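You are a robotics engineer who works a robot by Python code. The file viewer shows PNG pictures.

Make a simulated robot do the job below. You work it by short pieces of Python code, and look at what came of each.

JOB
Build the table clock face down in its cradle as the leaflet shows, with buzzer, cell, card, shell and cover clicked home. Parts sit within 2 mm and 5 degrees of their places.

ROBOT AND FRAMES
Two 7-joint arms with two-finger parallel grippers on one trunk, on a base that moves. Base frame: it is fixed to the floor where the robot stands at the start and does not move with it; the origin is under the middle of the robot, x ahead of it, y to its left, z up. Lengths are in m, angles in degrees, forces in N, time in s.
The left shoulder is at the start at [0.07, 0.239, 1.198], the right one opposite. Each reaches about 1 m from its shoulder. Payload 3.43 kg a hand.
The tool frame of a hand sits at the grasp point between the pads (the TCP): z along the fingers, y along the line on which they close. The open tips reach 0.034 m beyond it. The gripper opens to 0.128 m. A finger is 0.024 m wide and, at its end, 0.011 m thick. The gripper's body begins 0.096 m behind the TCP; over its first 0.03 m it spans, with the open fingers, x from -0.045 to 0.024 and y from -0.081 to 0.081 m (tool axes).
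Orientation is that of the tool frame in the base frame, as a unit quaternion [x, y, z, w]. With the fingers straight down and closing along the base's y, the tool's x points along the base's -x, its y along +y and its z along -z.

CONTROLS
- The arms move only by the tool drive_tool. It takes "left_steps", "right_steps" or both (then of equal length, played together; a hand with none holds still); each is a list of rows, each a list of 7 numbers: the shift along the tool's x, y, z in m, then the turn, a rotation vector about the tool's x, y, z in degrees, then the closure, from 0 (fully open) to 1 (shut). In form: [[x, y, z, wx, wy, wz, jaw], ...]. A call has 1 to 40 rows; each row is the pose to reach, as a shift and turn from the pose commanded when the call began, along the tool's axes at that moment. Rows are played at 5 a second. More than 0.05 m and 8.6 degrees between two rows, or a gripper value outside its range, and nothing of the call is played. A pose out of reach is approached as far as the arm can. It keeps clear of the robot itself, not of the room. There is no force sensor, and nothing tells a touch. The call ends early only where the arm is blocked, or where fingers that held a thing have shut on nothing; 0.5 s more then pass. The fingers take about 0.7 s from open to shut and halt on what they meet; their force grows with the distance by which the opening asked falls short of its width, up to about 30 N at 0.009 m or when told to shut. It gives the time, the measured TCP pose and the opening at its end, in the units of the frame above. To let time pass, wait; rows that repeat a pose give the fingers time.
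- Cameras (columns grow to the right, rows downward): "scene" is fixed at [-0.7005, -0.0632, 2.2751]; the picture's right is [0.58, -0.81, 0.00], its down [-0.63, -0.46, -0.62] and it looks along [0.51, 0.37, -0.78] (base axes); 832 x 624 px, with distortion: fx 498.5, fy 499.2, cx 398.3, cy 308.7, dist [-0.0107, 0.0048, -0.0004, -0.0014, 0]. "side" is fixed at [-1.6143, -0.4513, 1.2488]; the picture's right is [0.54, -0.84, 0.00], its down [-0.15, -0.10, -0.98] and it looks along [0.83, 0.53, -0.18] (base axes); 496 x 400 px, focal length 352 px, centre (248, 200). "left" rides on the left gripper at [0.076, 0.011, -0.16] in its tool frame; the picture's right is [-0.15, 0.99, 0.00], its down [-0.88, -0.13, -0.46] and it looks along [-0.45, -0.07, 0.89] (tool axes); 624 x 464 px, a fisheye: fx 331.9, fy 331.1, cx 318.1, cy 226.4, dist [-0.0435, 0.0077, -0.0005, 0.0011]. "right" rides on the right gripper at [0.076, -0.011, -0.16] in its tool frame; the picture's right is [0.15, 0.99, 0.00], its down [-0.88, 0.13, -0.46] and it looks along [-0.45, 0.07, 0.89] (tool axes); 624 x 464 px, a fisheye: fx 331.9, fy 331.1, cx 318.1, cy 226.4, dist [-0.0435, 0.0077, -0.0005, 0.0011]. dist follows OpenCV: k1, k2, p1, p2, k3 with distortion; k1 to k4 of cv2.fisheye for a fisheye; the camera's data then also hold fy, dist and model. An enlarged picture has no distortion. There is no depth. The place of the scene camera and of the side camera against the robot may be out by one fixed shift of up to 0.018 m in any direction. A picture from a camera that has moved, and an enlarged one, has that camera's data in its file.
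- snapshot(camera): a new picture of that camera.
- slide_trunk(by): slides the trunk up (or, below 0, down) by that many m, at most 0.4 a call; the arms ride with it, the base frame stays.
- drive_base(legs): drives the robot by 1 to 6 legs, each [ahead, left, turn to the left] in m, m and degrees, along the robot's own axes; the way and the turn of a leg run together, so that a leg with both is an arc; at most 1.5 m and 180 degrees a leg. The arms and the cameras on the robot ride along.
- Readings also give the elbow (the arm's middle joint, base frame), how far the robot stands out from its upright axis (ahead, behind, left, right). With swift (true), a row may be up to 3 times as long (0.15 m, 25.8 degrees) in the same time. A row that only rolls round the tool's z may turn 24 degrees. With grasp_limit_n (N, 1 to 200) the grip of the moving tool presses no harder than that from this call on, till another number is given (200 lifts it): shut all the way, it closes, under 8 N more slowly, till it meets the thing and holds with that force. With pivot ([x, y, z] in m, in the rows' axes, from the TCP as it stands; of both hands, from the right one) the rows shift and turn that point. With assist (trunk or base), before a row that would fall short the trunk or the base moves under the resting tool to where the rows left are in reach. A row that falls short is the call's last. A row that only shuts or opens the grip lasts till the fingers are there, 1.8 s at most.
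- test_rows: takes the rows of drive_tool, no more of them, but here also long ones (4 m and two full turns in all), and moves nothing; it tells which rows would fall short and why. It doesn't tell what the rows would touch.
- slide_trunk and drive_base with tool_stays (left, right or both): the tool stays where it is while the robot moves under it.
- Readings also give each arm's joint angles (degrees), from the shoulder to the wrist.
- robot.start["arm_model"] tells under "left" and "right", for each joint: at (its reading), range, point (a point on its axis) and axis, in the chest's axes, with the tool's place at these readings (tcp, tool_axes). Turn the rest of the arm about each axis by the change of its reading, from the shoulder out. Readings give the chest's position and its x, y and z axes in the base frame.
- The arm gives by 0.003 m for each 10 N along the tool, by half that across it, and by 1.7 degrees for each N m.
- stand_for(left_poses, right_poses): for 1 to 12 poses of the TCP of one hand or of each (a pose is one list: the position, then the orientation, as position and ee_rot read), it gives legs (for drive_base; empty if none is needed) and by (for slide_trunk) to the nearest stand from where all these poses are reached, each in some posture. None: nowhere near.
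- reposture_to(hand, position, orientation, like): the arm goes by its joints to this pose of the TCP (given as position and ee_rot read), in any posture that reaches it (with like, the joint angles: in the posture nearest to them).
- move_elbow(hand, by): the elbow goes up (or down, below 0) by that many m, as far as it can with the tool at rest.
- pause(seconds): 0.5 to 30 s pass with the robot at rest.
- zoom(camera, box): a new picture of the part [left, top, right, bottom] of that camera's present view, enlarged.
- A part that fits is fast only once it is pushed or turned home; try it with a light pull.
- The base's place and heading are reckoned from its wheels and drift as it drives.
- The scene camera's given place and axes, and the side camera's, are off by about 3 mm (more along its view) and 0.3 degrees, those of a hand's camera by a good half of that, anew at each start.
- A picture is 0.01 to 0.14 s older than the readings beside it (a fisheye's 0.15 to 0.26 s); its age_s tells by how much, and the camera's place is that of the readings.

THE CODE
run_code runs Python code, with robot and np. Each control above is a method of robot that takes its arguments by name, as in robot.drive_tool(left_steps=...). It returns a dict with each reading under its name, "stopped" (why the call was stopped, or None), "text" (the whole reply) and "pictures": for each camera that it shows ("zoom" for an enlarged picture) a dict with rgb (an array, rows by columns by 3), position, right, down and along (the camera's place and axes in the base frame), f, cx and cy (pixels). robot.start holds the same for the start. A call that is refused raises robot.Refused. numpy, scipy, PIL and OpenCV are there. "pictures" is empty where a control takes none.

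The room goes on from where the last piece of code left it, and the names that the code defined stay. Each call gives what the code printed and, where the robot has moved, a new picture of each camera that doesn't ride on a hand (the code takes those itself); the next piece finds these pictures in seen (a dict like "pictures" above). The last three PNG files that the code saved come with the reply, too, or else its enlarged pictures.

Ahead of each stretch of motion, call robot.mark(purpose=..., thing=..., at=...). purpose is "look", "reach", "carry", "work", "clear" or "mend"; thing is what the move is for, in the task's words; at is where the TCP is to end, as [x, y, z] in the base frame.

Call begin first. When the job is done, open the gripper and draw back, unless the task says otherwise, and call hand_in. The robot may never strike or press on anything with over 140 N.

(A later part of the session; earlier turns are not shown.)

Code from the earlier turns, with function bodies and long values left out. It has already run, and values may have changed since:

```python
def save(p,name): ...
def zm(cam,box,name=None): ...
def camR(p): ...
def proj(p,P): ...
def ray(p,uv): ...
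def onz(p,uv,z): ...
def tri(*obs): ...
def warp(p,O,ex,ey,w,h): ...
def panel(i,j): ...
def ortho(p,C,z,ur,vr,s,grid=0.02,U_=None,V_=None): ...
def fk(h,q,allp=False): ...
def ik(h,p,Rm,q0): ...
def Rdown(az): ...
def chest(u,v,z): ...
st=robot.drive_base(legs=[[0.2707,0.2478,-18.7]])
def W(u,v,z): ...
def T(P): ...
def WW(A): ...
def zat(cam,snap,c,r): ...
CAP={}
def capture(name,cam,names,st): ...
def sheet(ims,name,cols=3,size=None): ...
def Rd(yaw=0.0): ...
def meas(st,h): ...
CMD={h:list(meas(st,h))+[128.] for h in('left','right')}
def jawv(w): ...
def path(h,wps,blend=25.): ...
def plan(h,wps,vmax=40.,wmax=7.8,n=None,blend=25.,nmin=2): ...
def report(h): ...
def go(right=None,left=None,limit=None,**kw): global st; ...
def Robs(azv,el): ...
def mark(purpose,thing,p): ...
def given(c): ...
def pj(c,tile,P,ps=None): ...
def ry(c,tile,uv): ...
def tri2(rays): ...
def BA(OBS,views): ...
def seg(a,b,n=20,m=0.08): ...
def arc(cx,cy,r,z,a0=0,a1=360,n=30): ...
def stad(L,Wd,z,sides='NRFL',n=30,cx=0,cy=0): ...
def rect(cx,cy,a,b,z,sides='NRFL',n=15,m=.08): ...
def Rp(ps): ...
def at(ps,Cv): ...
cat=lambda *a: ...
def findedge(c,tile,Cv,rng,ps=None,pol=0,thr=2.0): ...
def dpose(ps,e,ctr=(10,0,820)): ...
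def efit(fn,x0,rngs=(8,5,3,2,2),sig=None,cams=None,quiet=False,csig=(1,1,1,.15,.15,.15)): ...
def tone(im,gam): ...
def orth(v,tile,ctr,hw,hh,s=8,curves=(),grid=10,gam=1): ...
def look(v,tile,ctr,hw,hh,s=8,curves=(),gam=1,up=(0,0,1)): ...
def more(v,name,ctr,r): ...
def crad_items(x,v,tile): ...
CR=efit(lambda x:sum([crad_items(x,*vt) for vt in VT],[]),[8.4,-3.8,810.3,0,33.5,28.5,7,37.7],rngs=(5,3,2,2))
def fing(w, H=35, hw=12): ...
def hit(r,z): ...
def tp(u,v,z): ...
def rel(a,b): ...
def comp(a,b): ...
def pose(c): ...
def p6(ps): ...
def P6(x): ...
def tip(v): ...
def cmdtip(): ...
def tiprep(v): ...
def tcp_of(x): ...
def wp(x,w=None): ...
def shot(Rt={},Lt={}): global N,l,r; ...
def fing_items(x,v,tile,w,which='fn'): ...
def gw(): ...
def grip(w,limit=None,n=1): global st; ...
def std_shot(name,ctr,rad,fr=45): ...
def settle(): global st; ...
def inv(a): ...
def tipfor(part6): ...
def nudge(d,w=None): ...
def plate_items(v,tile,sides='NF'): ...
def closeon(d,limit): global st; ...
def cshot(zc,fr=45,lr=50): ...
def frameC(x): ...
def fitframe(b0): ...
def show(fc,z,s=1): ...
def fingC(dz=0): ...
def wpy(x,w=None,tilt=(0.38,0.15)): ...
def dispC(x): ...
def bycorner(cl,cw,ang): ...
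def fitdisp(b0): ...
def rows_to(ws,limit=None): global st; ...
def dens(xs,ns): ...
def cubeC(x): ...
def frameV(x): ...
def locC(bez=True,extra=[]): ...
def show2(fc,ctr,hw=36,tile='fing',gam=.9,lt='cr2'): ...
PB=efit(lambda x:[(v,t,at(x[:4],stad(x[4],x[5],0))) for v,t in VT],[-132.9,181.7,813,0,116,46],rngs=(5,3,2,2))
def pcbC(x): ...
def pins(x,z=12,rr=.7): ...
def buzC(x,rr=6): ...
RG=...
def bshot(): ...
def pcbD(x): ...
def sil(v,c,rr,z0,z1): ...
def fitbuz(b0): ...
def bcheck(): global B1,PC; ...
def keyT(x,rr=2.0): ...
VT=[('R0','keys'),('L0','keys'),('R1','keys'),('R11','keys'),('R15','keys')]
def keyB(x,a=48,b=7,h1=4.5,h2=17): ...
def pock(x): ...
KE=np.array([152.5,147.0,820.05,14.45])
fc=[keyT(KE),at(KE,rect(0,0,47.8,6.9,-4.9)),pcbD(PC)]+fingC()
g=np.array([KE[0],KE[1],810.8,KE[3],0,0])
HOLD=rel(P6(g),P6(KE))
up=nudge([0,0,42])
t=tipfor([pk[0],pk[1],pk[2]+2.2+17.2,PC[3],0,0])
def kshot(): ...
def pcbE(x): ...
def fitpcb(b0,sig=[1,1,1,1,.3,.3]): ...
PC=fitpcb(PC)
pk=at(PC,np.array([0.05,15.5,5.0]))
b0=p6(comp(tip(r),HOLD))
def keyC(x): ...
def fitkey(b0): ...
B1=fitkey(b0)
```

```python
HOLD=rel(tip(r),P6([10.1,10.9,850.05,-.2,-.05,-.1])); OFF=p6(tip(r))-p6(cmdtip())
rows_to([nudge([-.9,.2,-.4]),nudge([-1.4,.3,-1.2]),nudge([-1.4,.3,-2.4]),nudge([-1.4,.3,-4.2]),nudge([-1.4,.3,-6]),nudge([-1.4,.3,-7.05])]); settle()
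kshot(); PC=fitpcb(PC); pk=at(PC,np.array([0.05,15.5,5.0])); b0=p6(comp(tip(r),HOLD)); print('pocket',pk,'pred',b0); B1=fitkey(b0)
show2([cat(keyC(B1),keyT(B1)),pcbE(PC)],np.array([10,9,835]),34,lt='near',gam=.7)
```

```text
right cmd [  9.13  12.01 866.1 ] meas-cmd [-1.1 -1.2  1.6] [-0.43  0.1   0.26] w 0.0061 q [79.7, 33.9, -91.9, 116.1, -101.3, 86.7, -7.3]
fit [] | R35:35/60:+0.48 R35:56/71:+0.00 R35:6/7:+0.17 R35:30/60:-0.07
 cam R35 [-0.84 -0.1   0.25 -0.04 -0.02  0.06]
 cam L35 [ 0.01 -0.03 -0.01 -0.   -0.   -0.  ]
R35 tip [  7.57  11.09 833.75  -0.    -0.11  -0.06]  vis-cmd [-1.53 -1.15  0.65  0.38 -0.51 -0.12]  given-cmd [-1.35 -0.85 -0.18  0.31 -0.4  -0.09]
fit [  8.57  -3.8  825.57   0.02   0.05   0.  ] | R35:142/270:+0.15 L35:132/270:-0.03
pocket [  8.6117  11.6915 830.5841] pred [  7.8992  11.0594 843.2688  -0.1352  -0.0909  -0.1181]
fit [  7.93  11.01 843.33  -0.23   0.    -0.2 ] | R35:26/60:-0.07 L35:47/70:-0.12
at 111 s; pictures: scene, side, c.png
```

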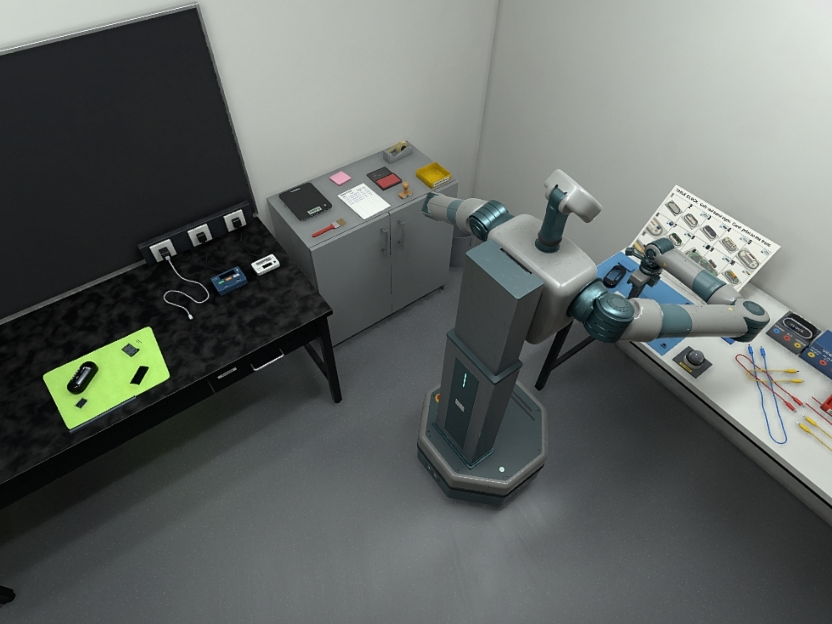

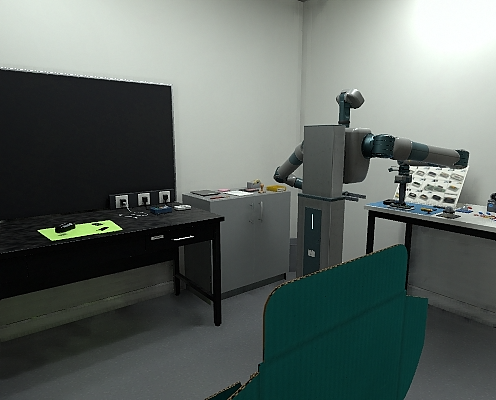

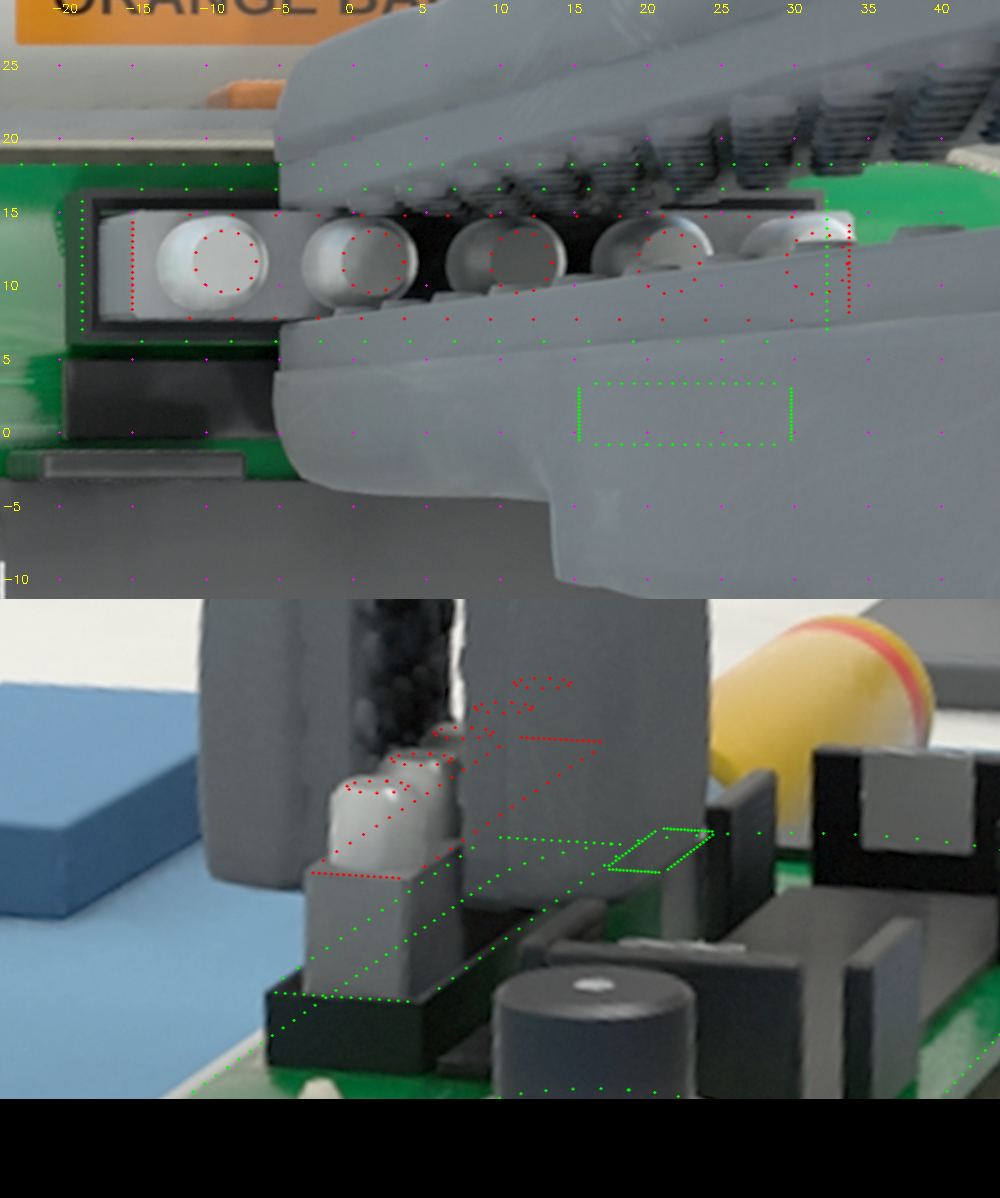

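```python
def cellC(v,x,Lh=32.5,rr=9.0):
    "silhouette of the cell (axis along its x) as seen from view v"
    p,Rm=P6(np.r_[x,np.zeros(6-len(x))]); o=Rm.T@(pose(CAP[v])[0]-p); d=o[1:]/np.linalg.norm(o[1:]); c=rr/np.linalg.norm(o[1:]); n=np.array([-d[1],d[0]]); out=[]
    for s in(1,-1): q=rr*(d*c+s*n*np.sqrt(1-c*c)); out.append(seg((-Lh+2,q[0],q[1]),(Lh-9,q[0],q[1]),20))
    def ring(xx,r_,a0,a1):
        A=arc(0,0,r_,0,a0,a1,16); return np.stack([np.full(A.shape[:2],xx),A[...,0]*d[0]+A[...,1]*n[0],A[...,0]*d[1]+A[...,1]*n[1]],-1)
    out+=[ring(BAND[0],rr,-65,65),ring(BAND[1],rr,-65,65)]
    if o[0]<-Lh-20: out+=[ring(-Lh,6.9,-170,170)]
    return cat(*out)@Rm.T+p
BAND=[23,27.6]
VT=[('R0','cell'),('L0','cell'),('R1','cell'),('L1','cell'),('R11','cell'),('R15','cell')]
CE=np.array([156.3,26.3,811.8,0])
def f_(x):
    BAND[:]=x[4:6]; return [(v,t,cellC(v,x[:4])) for v,t in VT]
x=efit(f_,np.r_[CE,BAND],rngs=(10,6,4,3,2)); CE=x[:4]; BAND[:]=x[4:6]
sheet([orth(v,t,CE[:3],42,20,7.5,[cellC(v,CE),at(CE,rect(0,0,65,18,0,'LR'))]) for v,t in VT],'a.png',2)
mark('clear','key strip',tp(7.6,11,862))
grip(13)
OFF=np.array([-1.1,-0.9,0.55,0.0,-.38,-.15])
mark('reach','cell',tp(CE[0],CE[1],CE[2]-1.8))
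go(right=[nudge([0,0,24]),wp((CE[0],CE[1],848,CE[3]),28),wp((CE[0],CE[1],823,CE[3]),28)],vmax=35,blend=10); settle()
shot({'cell':((156,26,815),42),'card':((196,-28,812),25)},{'cr2':((8,-2,828),50),'cell':((156,26,820),45)})
efit(lambda x:[(r,'cell',cellC(r,CE))],[],rngs=(12,8,6,4,3,2),cams=[r],csig=(2,2,.4,.1,.1,.2))
efit(lambda x:crad_items(CR,l,'cr2')[2:3],[],rngs=(3,2),cams=[l],csig=(.2,.2,.2,.02,.02,.02))
tiprep(r)
sheet([orth(r,'cell',CE[:3],42,25,7,[cellC(r,CE)]+fingC()),look(l,'cell',CE[:3]+[0,0,8],30,18,9.8,[cellC(l,CE)]+fingC(),gam=.7),look(l,'cr2',(8,-4,828),44,26,6.7,gam=.7),look(r,'card',(196,-28,812),20,12,14.7,gam=.7)],'c.png',2)
```

```text
fit [157.19  27.88 811.77  -0.09  23.67  28.39] | R0:72/72:-0.34 L0:26/88:+1.52 R1:60/88:-0.37 L1:77/88:+0.14 R11:33/88:+0.26 R15:50/72:+0.24
grip 0.0131 None 111.2
right cmd [158.38  28.56 855.45] meas-cmd [ 0.7 -1.5  0.7] [-0.15 -0.03  0.12] w 0.028 q [80.1, 52.1, -93.5, 115.4, -100.8, 82.2, -25.8]
t 113.6 rows 9
fit [] | R36:61/88:+0.01
 cam R36 [ 0.79 -0.08 -0.25 -0.    0.02 -0.03]
fit [] | L36:55/58:-0.00
 cam L36 [ 0.04 -0.    0.06  0.   -0.01 -0.  ]
R36 tip [157.91  27.73 822.72  -0.12  -0.     0.02]  vis-cmd [-0.38 -1.04  0.27 -0.03 -0.38 -0.13]  given-cmd [ 1.18 -1.54 -1.42  0.13 -0.19 -0.23]
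at 114 s; pictures: scene, side, a.png, c.png
```

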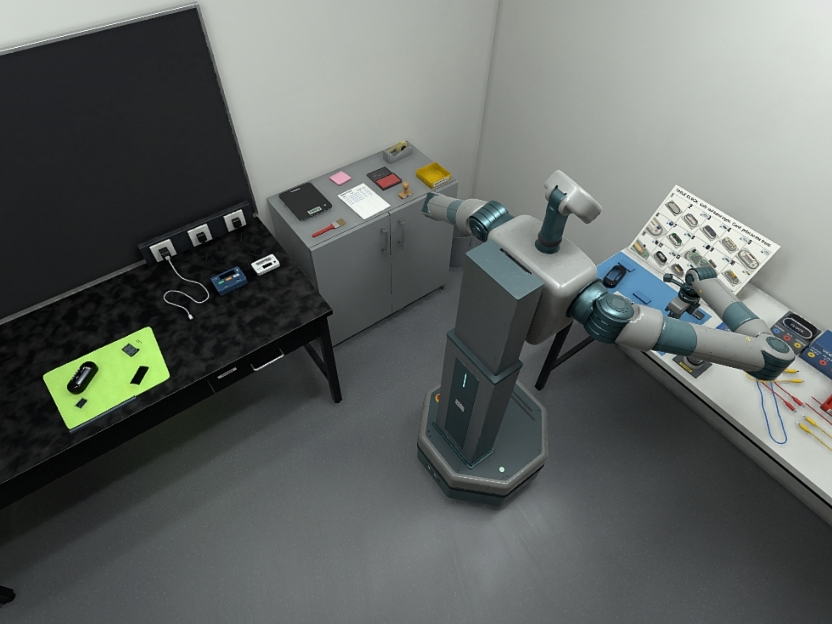

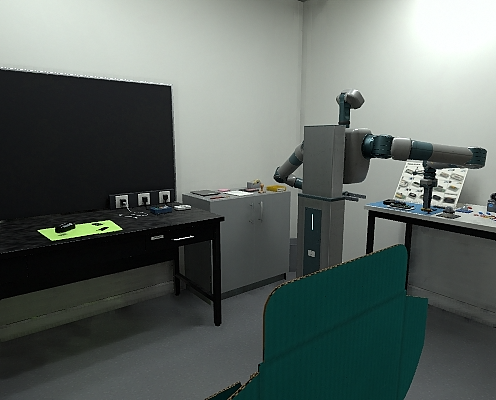

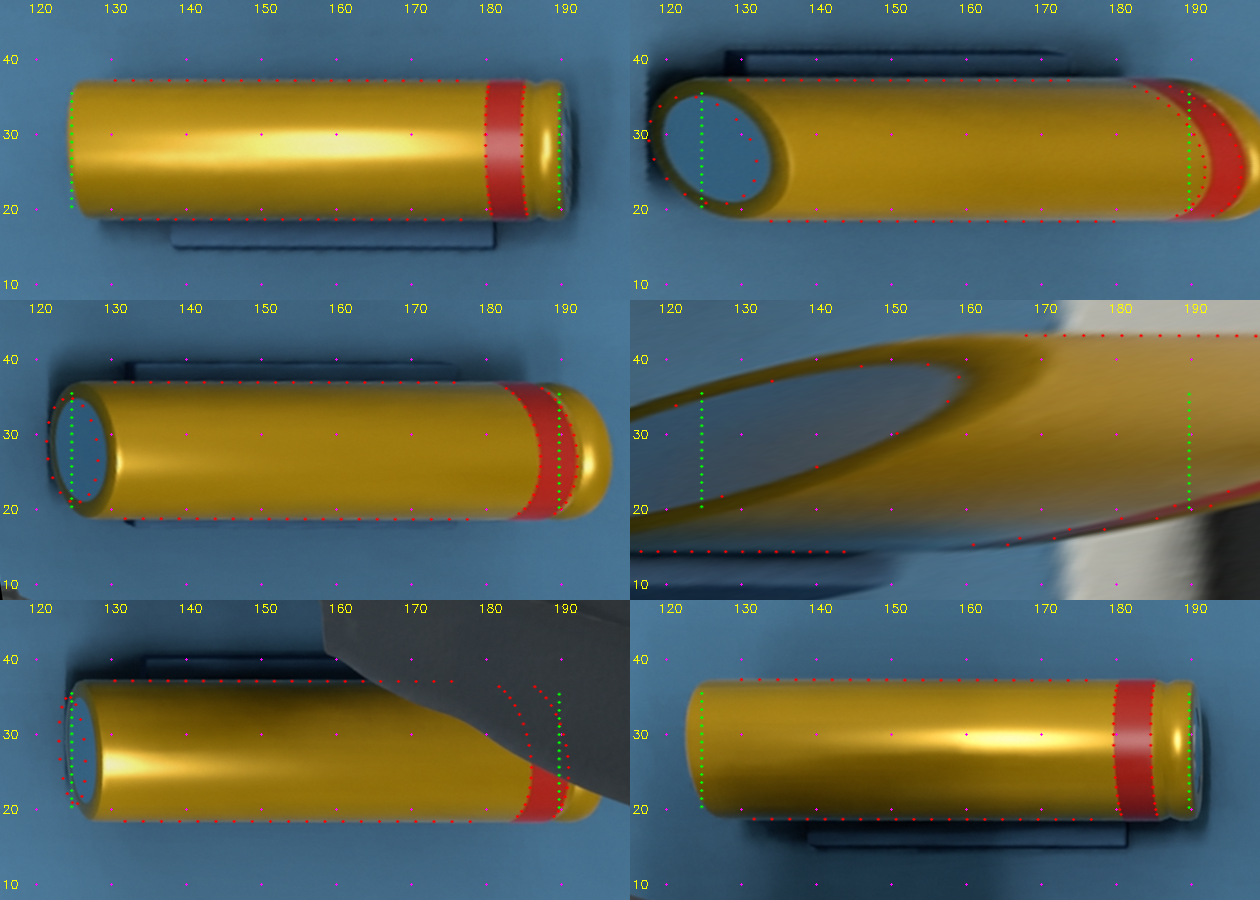

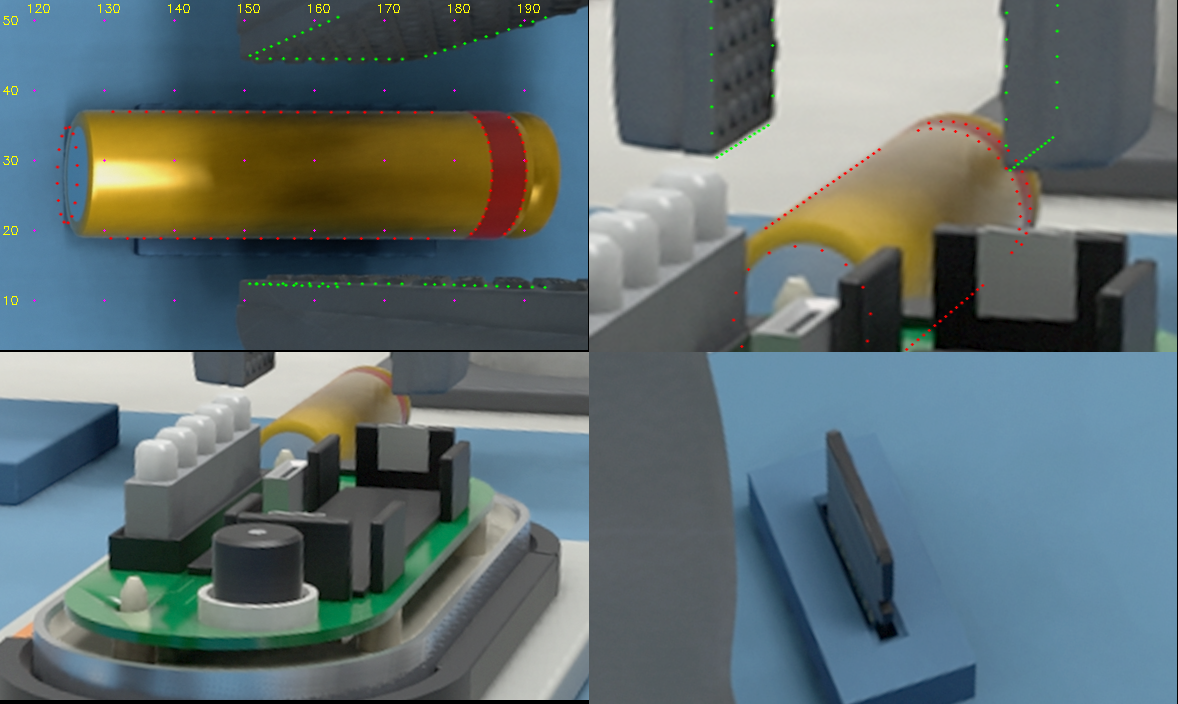

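```python
CE[0]+=0.8; BAND[:]=[BAND[0]-.8,BAND[1]-.8]
OFF=p6(tip(r))-p6(cmdtip())
g=np.array([CE[0]-.5,CE[1],809.6,CE[3],0,0])
go(right=[wp(g,25)],vmax=10)
closeon([0,0,0],200)
assert 15<gw()<19.5
HOLD=rel(P6(g),P6(CE))
PC=efit(lambda x:[(l,'cr2',pcbE(x))],[8.57,-3.85,825.8,0,0,0],rngs=(4,3,2),sig=[.3,1,1,.3,.1,.1])
hc=at(PC,np.array([0.05,-9.0,11.3]))
mark('carry','cell',tp(hc[0],hc[1],834))
up=nudge([0,0,45]); OFF=np.array([-1.2,-0.9,0.6,0.2,-0.45,-0.08]); t=tipfor([hc[0]+1,hc[1],hc[2]+9+1.15+2,PC[3],0,-2])
go(right=[up,wp(t+[0,0,11,0,0,0]),wp(t)],vmax=28,blend=10); settle()
def eshot(): shot({'cradle':((8,-2,824),80),'fing':((10,-13,840),42)},{'cr2':((8,-2,830),50),'near':((0,-13,840),32)}); locC()
eshot(); PC=fitpcb(PC); hc=at(PC,np.array([0.05,-9.0,11.3])); b0=p6(comp(tip(r),HOLD)); print('holder',hc,'pred',b0)
def fitcell(b0): return efit(lambda x:[(r,'fing',cellC(r,x)),(l,'near',cellC(l,x))],b0,rngs=(7,5,3,2),sig=[2,2,2,1,.01,1])
B1=fitcell(b0)
def holdC(x): return cat(at(x,rect(0.05,-9,66.7,16,11.3,'LR')),at(x,rect(0.05,-9,60,19,10,'NF')))
def showcell(): sheet([orth(r,'fing',(10,-11,837),44,20,12.5,[cellC(r,B1),cat(pcbE(PC),holdC(PC))],gam=.7,grid=5),look(l,'near',(0,-13,839),30,17,18.3,[cellC(l,B1),cat(pcbE(PC),holdC(PC))],gam=.7)],'c.png',1)
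showcell()
```

```text
right cmd [157.94  28.7  842.33] meas-cmd [-0.6 -2.4 -0.1] [-0.16 -0.01  0.09] w 0.025 q [78.8, 51.7, -93.9, 114.6, -102.0, 81.3, -25.9]
t 115.5 rows 4
grip 0.0166 None 116.0
fit [  8.42  -3.85 826.09   0.04  -0.03  -0.17] | L36:166/270:-0.21
right cmd [  9.11 -12.21 879.74] meas-cmd [ 0.4 -2.1  0.9] [-0.03  0.35  0.1 ] w 0.0166 q [81.2, 33.6, -92.7, 120.8, -100.9, 88.9, -2.3]
t 118.6 rows 11
fit [] | R37:52/60:+0.18 R37:16/38:-0.06 R37:13/14:+0.40 R37:28/60:-0.25
 cam R37 [-0.32  0.17  0.2   0.05  0.02  0.  ]
 cam L37 [-0.02  0.01 -0.08 -0.    0.    0.  ]
R37 tip [  8.62 -12.53 847.54   0.04   0.05  -1.98]  vis-cmd [-1.6  -0.58  0.78  0.2  -0.4  -0.06]  given-cmd [-1.8  -1.33 -0.23  0.14 -0.13  0.02]
fit [  8.48  -3.83 825.85  -0.1   -0.04   0.02] | R37:117/270:+0.03 L37:129/270:-0.02
holder [  8.5184 -12.8209 837.1544] pred [  9.0419 -12.5261 849.7237   0.0366   0.0458  -1.9764]
fit [ 10.1  -12.42 849.16   0.39   0.05  -1.34] | R37:45/88:+0.00 L37:35/88:-0.28
at 119 s; pictures: scene, side, c.png
```

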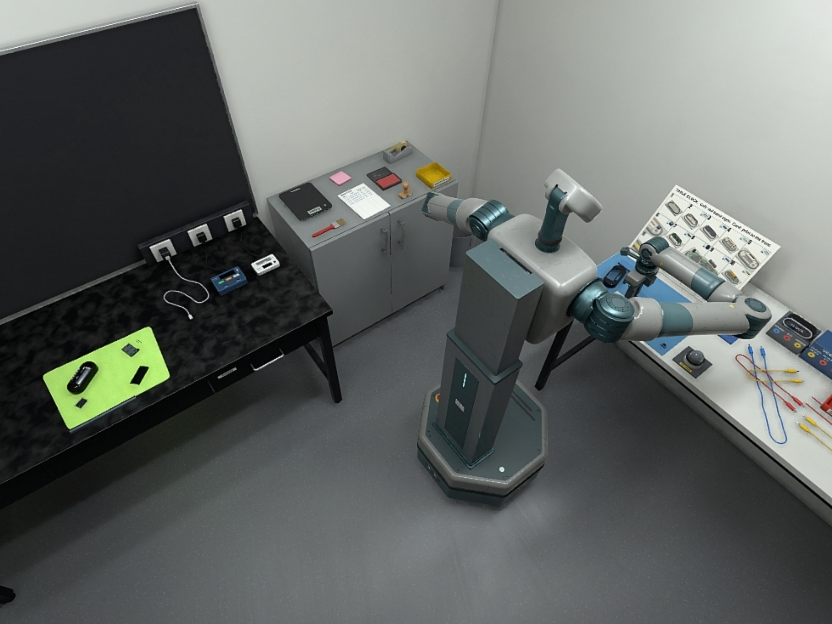

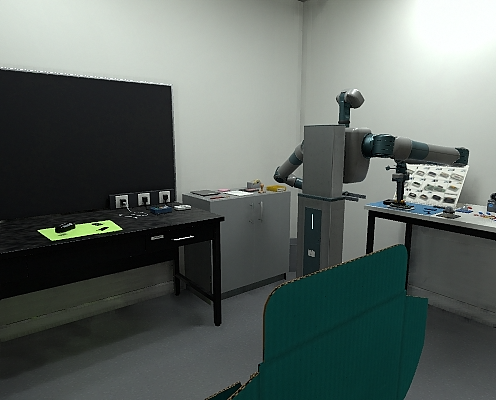

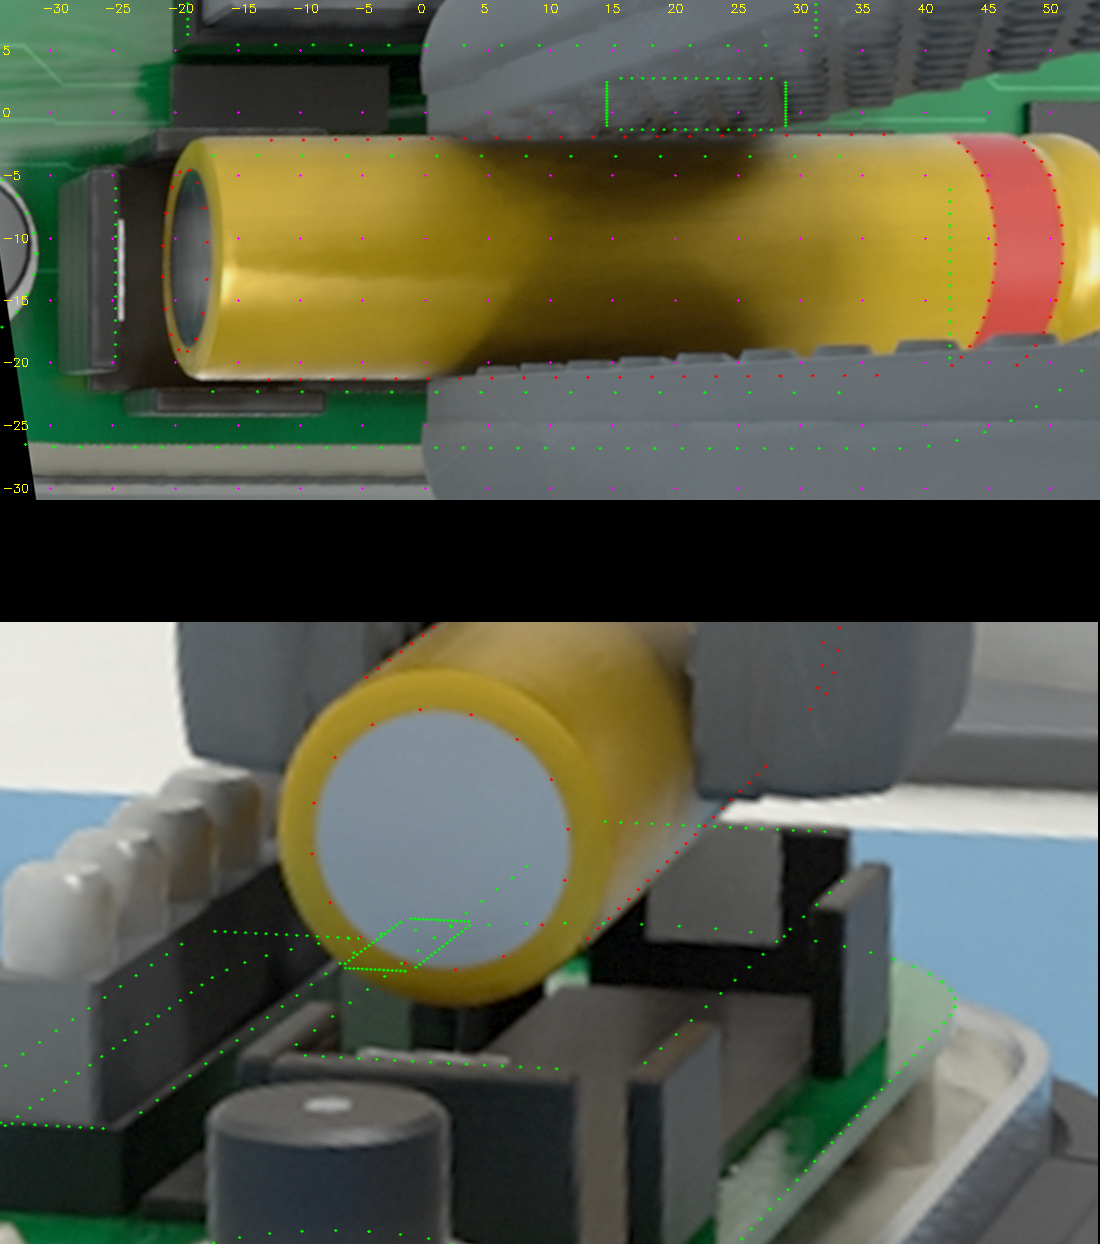

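```python
HOLD=rel(tip(r),P6([10.25,-12.45,849.4,.25,0.05,-1.8])); OFF=p6(tip(r))-p6(cmdtip())
xs=[(9.6,-12.85,845.9,-.1,0,-2),(8.5,-12.85,845.7,-.1,0,-2),(8.55,-12.85,842,-.1,0,-.7),(8.6,-12.85,836.0,-.1,0,0)]
rows_to(dens([tipfor(x) for x in xs],[3,2,3,4])); settle()
def echeck():
    global PC,B1
    eshot(); PC=fitpcb(PC); b0=p6(comp(tip(r),HOLD)); print('pred',b0); B1=fitcell(b0); print('cell in board frame',p6(rel(P6(PC),P6(B1))).round(2)); showcell()
echeck()
```

```text
right cmd [  8.44 -12.57 866.41] meas-cmd [-1.6 -1.4  3.7] [ 0.01  0.11 -0.12] w 0.0166 q [79.7, 34.5, -92.5, 120.6, -102.1, 87.0, -2.8]
fit [] | R38:44/60:+0.24 R38:17/39:+0.39 R38:1/13:+1.30 R38:37/60:+0.12
 cam R38 [-0.18  0.48  1.95  0.07 -0.12 -0.05]
 cam L38 [ 0.03  0.01  0.06  0.   -0.    0.  ]
R38 tip [  7.15 -12.28 836.32  -0.37   0.06  -0.3 ]  vis-cmd [-1.36  0.06  2.9   0.15 -0.34 -0.18]  given-cmd [-2.4  -0.73  3.21 -0.09  0.08  0.16]
fit [  9.33  -3.59 825.64  -0.27   0.17  -0.07] | R38:114/270:-0.21 L38:119/270:-0.02
pred [  8.8347 -12.2123 838.1285  -0.1519   0.0678  -0.121 ]
fit [  8.54 -12.12 838.44   0.05   0.07   0.68] | R38:46/88:-0.08 L38:41/88:+0.10
cell in board frame [-0.73 -8.5  12.83  0.32 -0.11  0.75]
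at 123 s; pictures: scene, side, c.png
```

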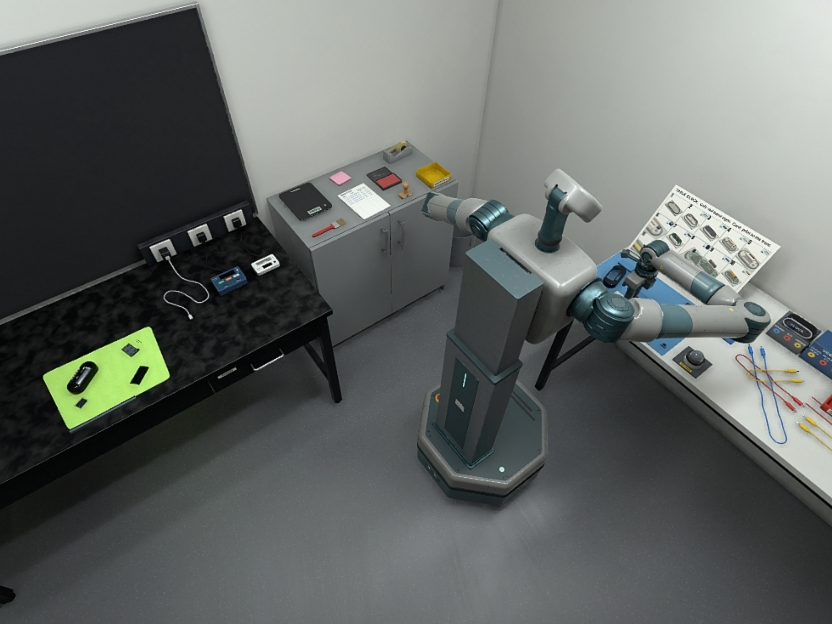

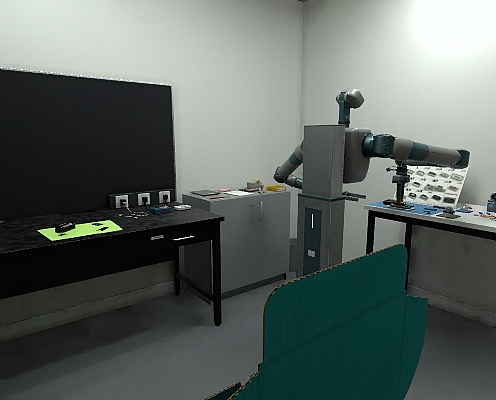

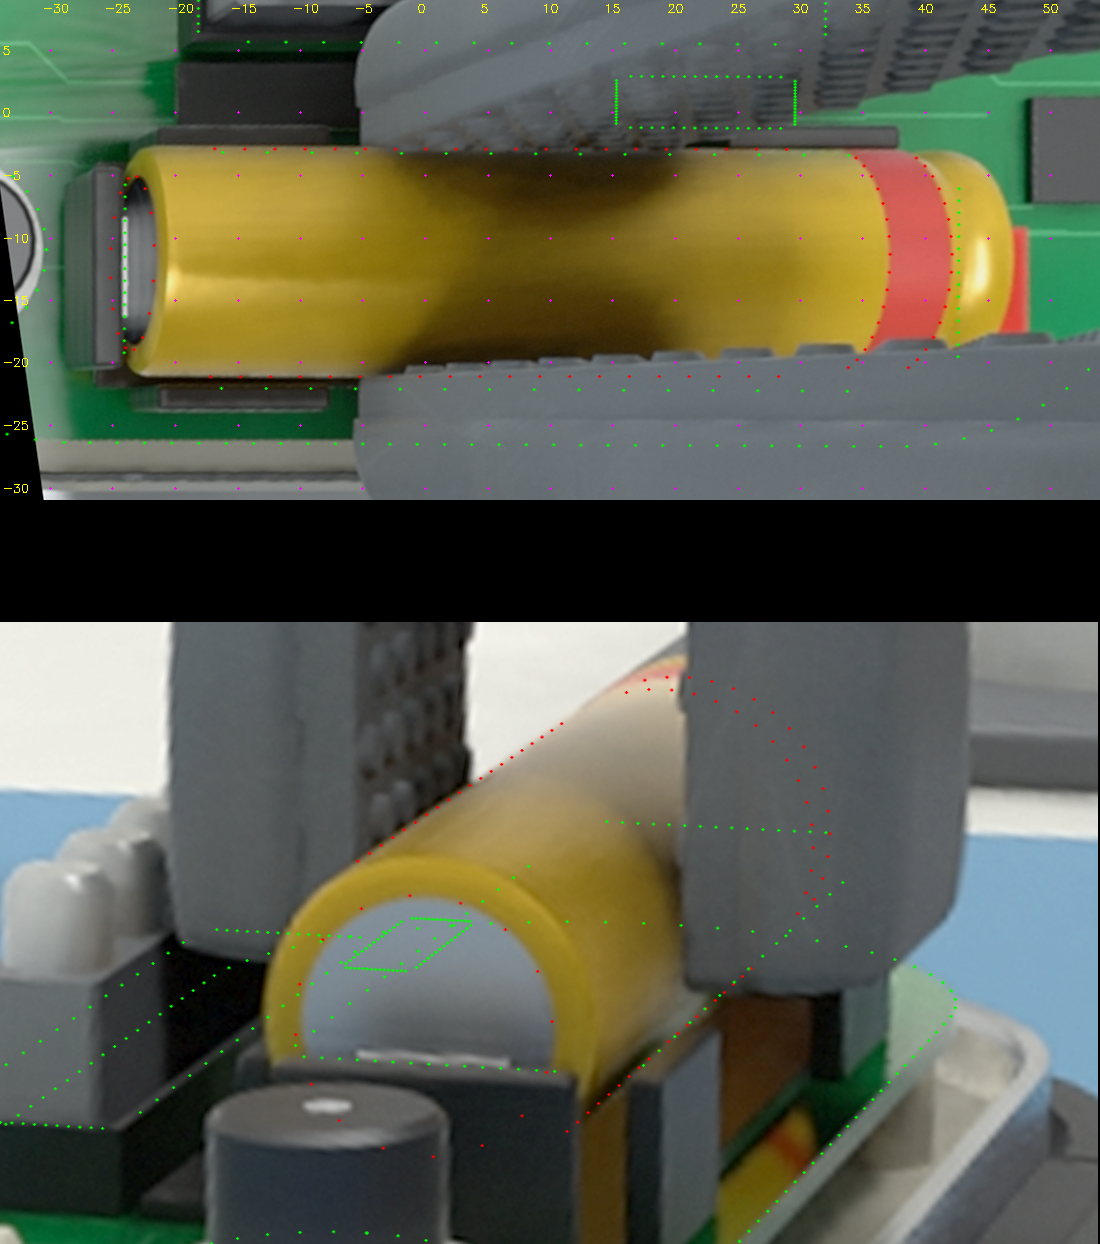

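```python
mark('work','cell',tp(7.2,-12.6,834))
rows_to([nudge([0,-.15,-.9]),nudge([0,-.3,-1.8]),nudge([0,-.4,-2.6])]); settle()
p,_=meas(st,'right'); OFF=np.array([-1.36,0.06,(p-CMD['right'][0])[2]-0.9,.15,-.34,-.15]); print(OFF)
echeck()
```

```text
right cmd [  8.44 -12.97 863.81] meas-cmd [-1.4 -0.3  5.1] [ 0.17  0.13 -0.12] w 0.0166 q [79.5, 34.5, -92.6, 120.6, -102.5, 86.9, -2.7]
[-1.36    0.06    4.0864  0.15   -0.34   -0.15  ]
fit [] | R39:45/60:+0.19 R39:18/39:+0.03 R39:11/12:+0.66 R39:35/60:-0.36
 cam R39 [ 0.07  0.09 -0.18  0.01  0.05 -0.04]
 cam L39 [ 0.   -0.06 -0.05 -0.    0.   -0.  ]
R39 tip [  7.04 -12.59 834.66  -0.4    0.07  -0.22]  vis-cmd [-1.47  0.15  3.84  0.11 -0.33 -0.1 ]  given-cmd [-1.16 -0.56  3.28 -0.01  0.    0.17]
fit [  9.02  -3.73 825.7   -0.18   0.13  -0.02] | R39:104/270:-0.05 L39:133/270:+0.03
pred [  8.7347 -12.5302 836.4667  -0.1845   0.079   -0.0401]
fit [  8.6  -12.4  836.27  -0.03   0.08   0.52] | R39:50/88:-0.04 L39:39/88:+0.09
cell in board frame [-0.4  -8.64 10.59  0.15 -0.06  0.54]
at 124 s; pictures: scene, side, c.png
```

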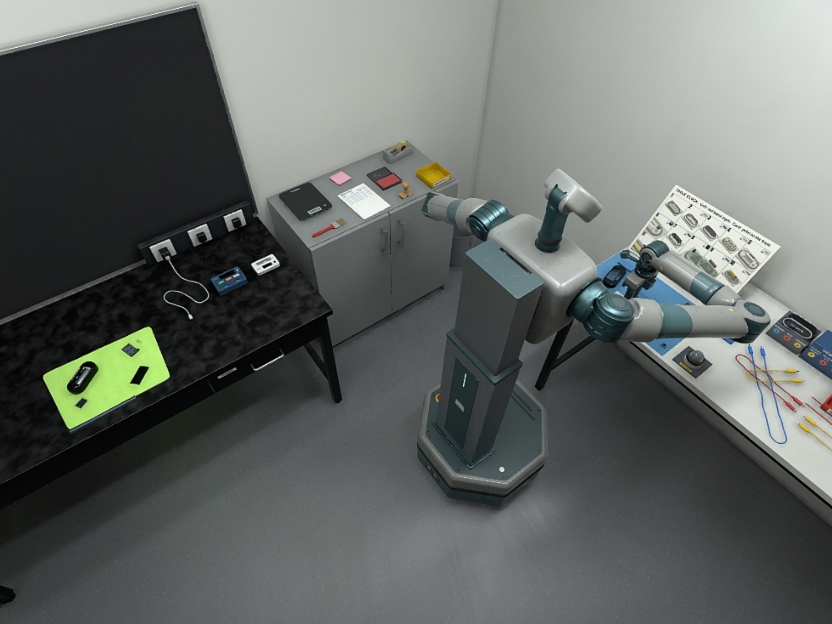

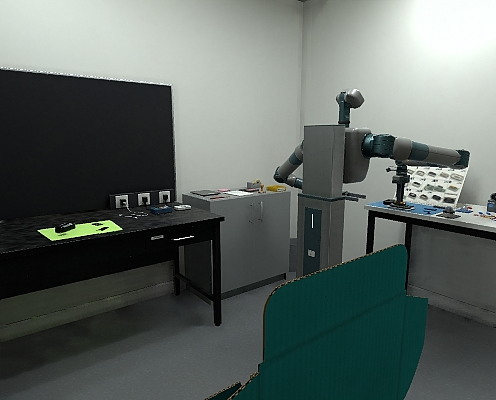

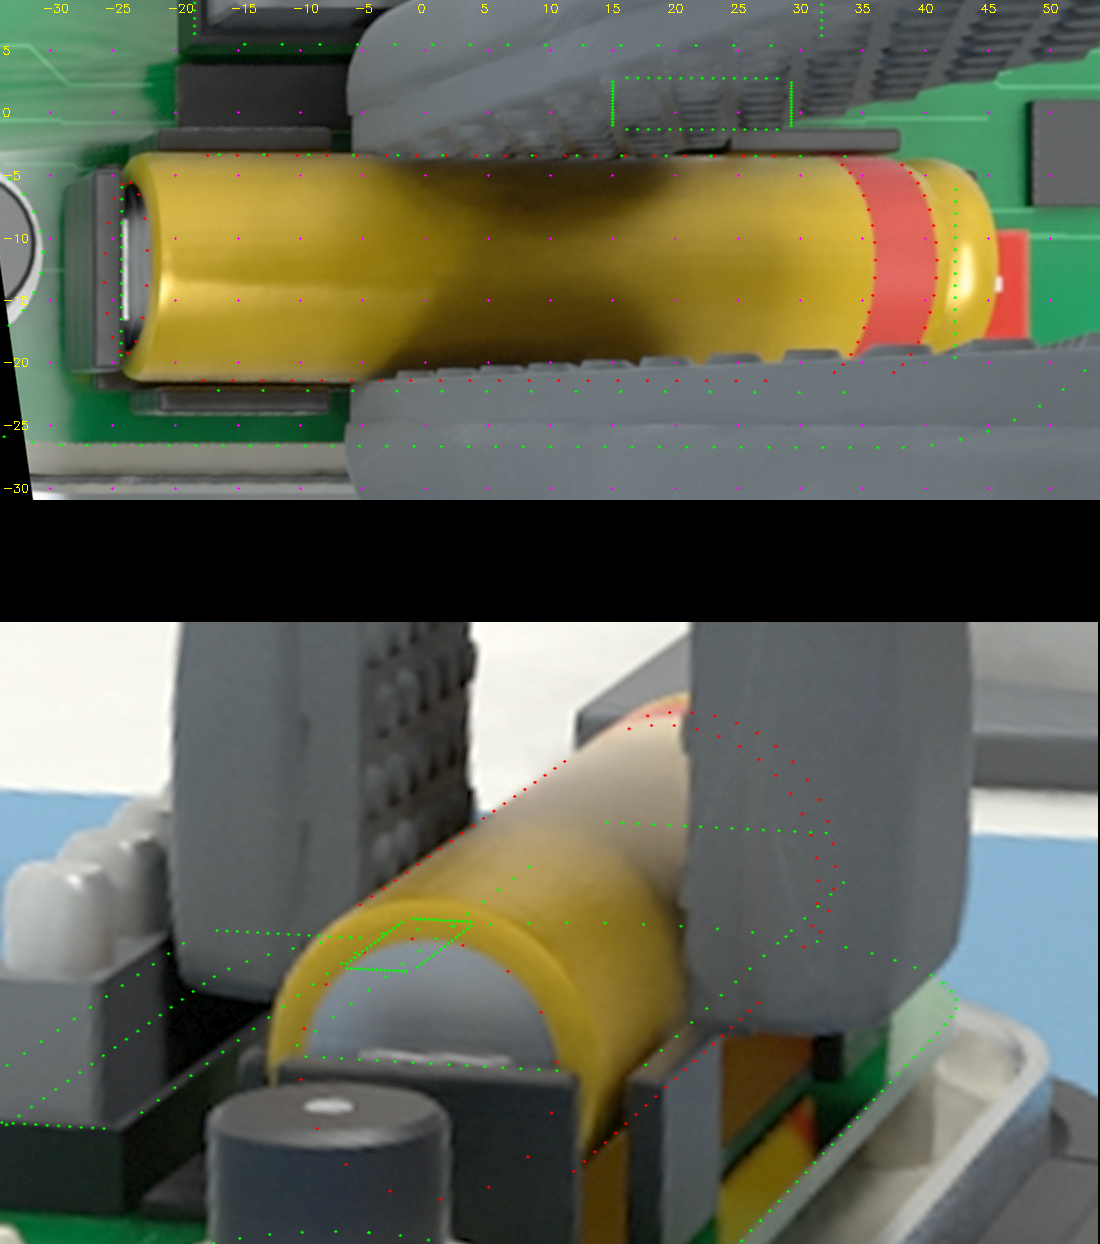

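```python
rows_to([nudge([0,-.15,-1]),nudge([0,-.3,-2]),nudge([0,-.4,-3])]); settle()
p,_=meas(st,'right'); OFF=np.array([-1.4,0.5,6.3,.1,-.36,-.1])
echeck()
```

```text
right cmd [  8.44 -13.37 860.81] meas-cmd [-0.8 -0.1  6.5] [ 0.24  0.22 -0.12] w 0.0166 q [79.4, 34.5, -92.7, 120.6, -102.7, 86.8, -2.8]
fit [] | R40:44/60:+0.22 R40:17/39:-0.08 R40:11/12:+0.45 R40:29/60:-0.25
 cam R40 [ 0.06 -0.01 -0.14  0.02  0.05 -0.03]
 cam L40 [ 0.06 -0.19  0.02 -0.   -0.   -0.01]
R40 tip [  7.02 -12.61 833.91  -0.44   0.06  -0.17]  vis-cmd [-1.49  0.52  6.1   0.07 -0.34 -0.05]  given-cmd [-3.01  0.57  5.73 -0.09  0.05  0.22]
fit [  9.29  -3.91 825.65  -0.48  -0.1   -0.29] | R40:109/270:-0.23 L40:138/270:-0.01
pred [  8.7092 -12.554  835.7244  -0.2268   0.0656   0.0047]
fit [  8.75 -12.42 835.32  -0.04   0.07   0.51] | R40:50/88:+0.02 L40:31/88:+0.14
cell in board frame [-0.42 -8.53  9.66  0.44  0.16  0.8 ]
at 125 s; pictures: scene, side, c.png
```

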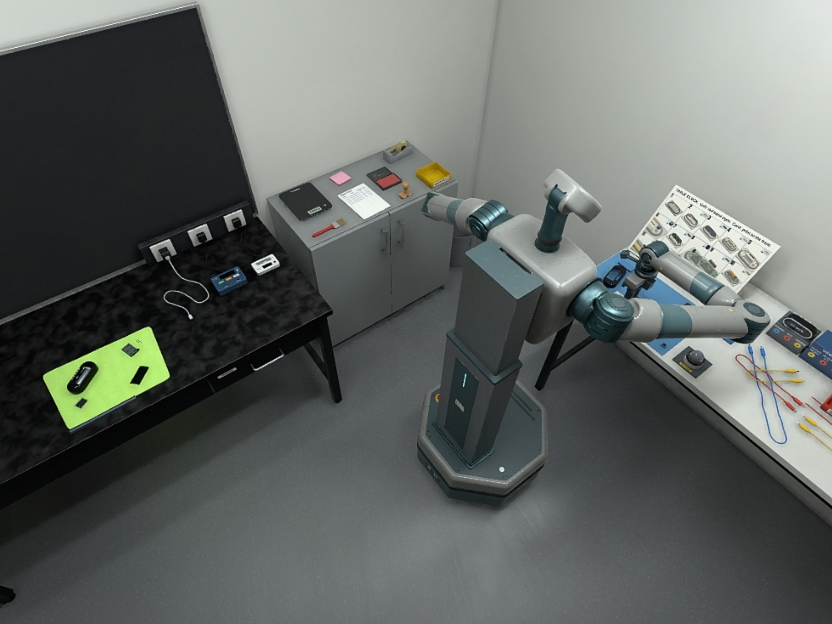

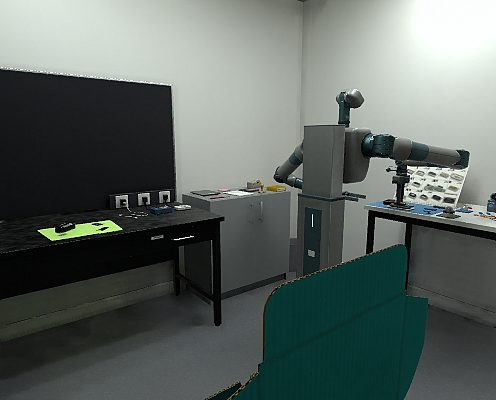

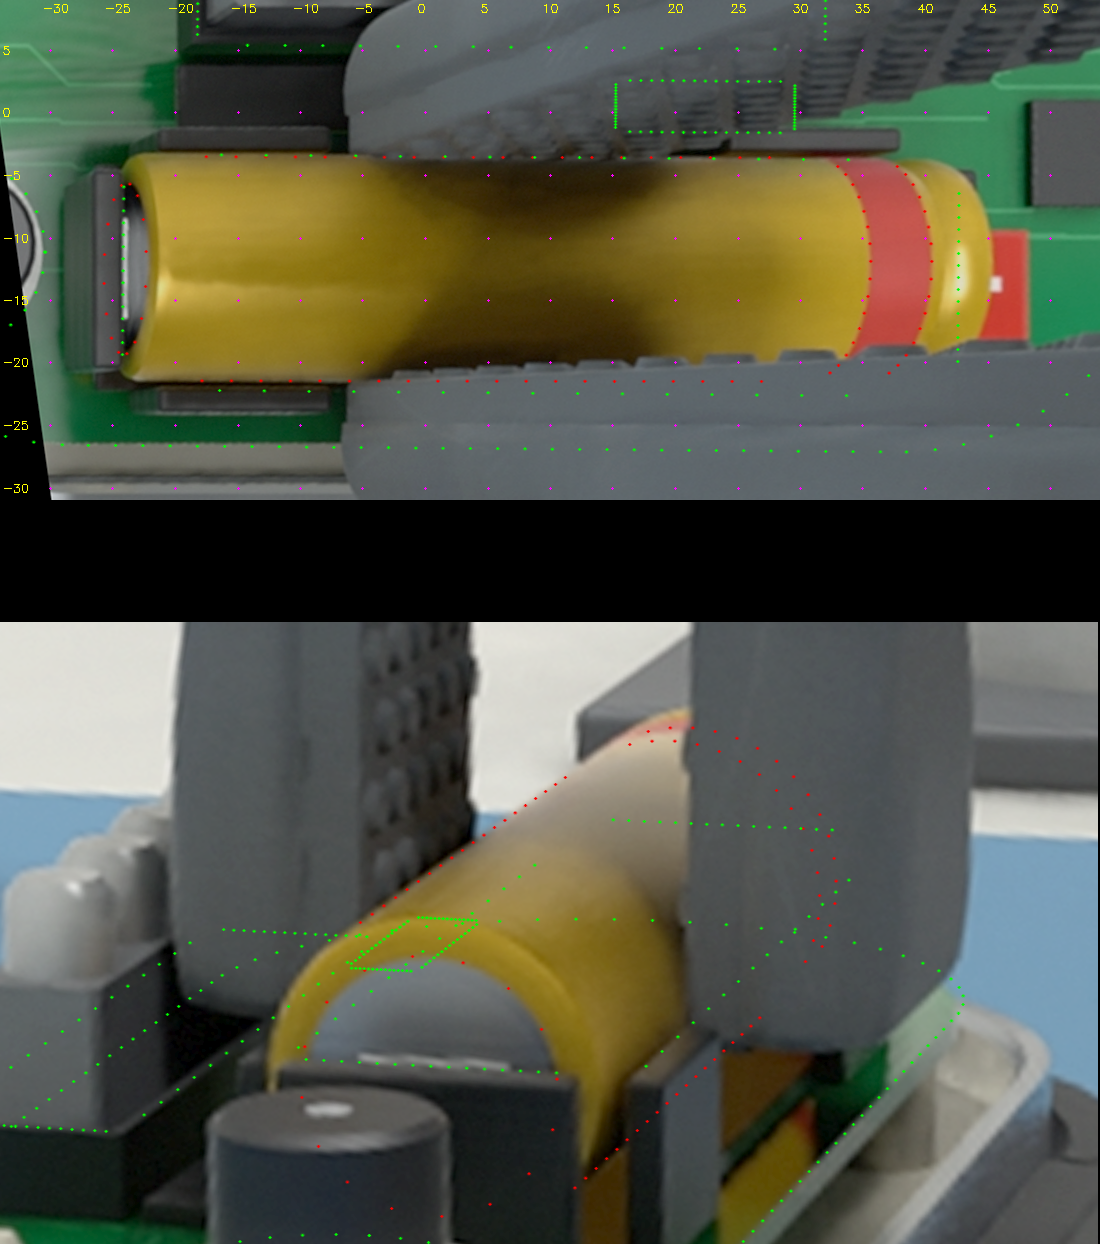

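```python
rows_to([nudge([-.1,.3,2.4]),nudge([-.3,.6,4.8]),nudge([-.5,.8,6.4]),nudge([-.6,.8,7.3])]); settle()
OFF=np.array([-0.9,-0.6,0.1,.2,-.4,-.06]); PC=np.array([8.9,-3.9,826.9,-.1,0,0])
echeck()
```

```text
right cmd [  7.84 -12.57 868.11] meas-cmd [-0.8 -0.5  1.7] [-0.17  0.24 -0.12] w 0.0166 q [79.6, 34.4, -92.4, 120.6, -102.1, 87.1, -2.8]
fit [] | R41:44/60:+0.17 R41:18/39:+0.31 R41:10/12:+0.93 R41:36/60:-0.14
 cam R41 [-0.15  0.4   1.01  0.04 -0.05 -0.02]
 cam L41 [-0.05  0.22  0.    0.   -0.    0.02]
R41 tip [  7.02 -12.44 836.3   -0.33   0.04  -0.23]  vis-cmd [-0.89 -0.1   1.19  0.18 -0.36 -0.11]  given-cmd [-2.22  1.47  1.75 -0.06 -0.13  0.02]
fit [  9.08  -3.46 826.56  -0.13   0.21  -0.07] | R41:128/270:-0.14 L41:101/270:-0.06
pred [  8.7138 -12.3744 838.1129  -0.1206   0.0423  -0.0515]
fit [  8.47 -12.28 838.27  -0.03   0.04   0.36] | R41:50/88:-0.05 L41:37/88:+0.01
cell in board frame [-0.58 -8.79 11.74  0.1  -0.17  0.43]
at 127 s; pictures: scene, side, c.png
```

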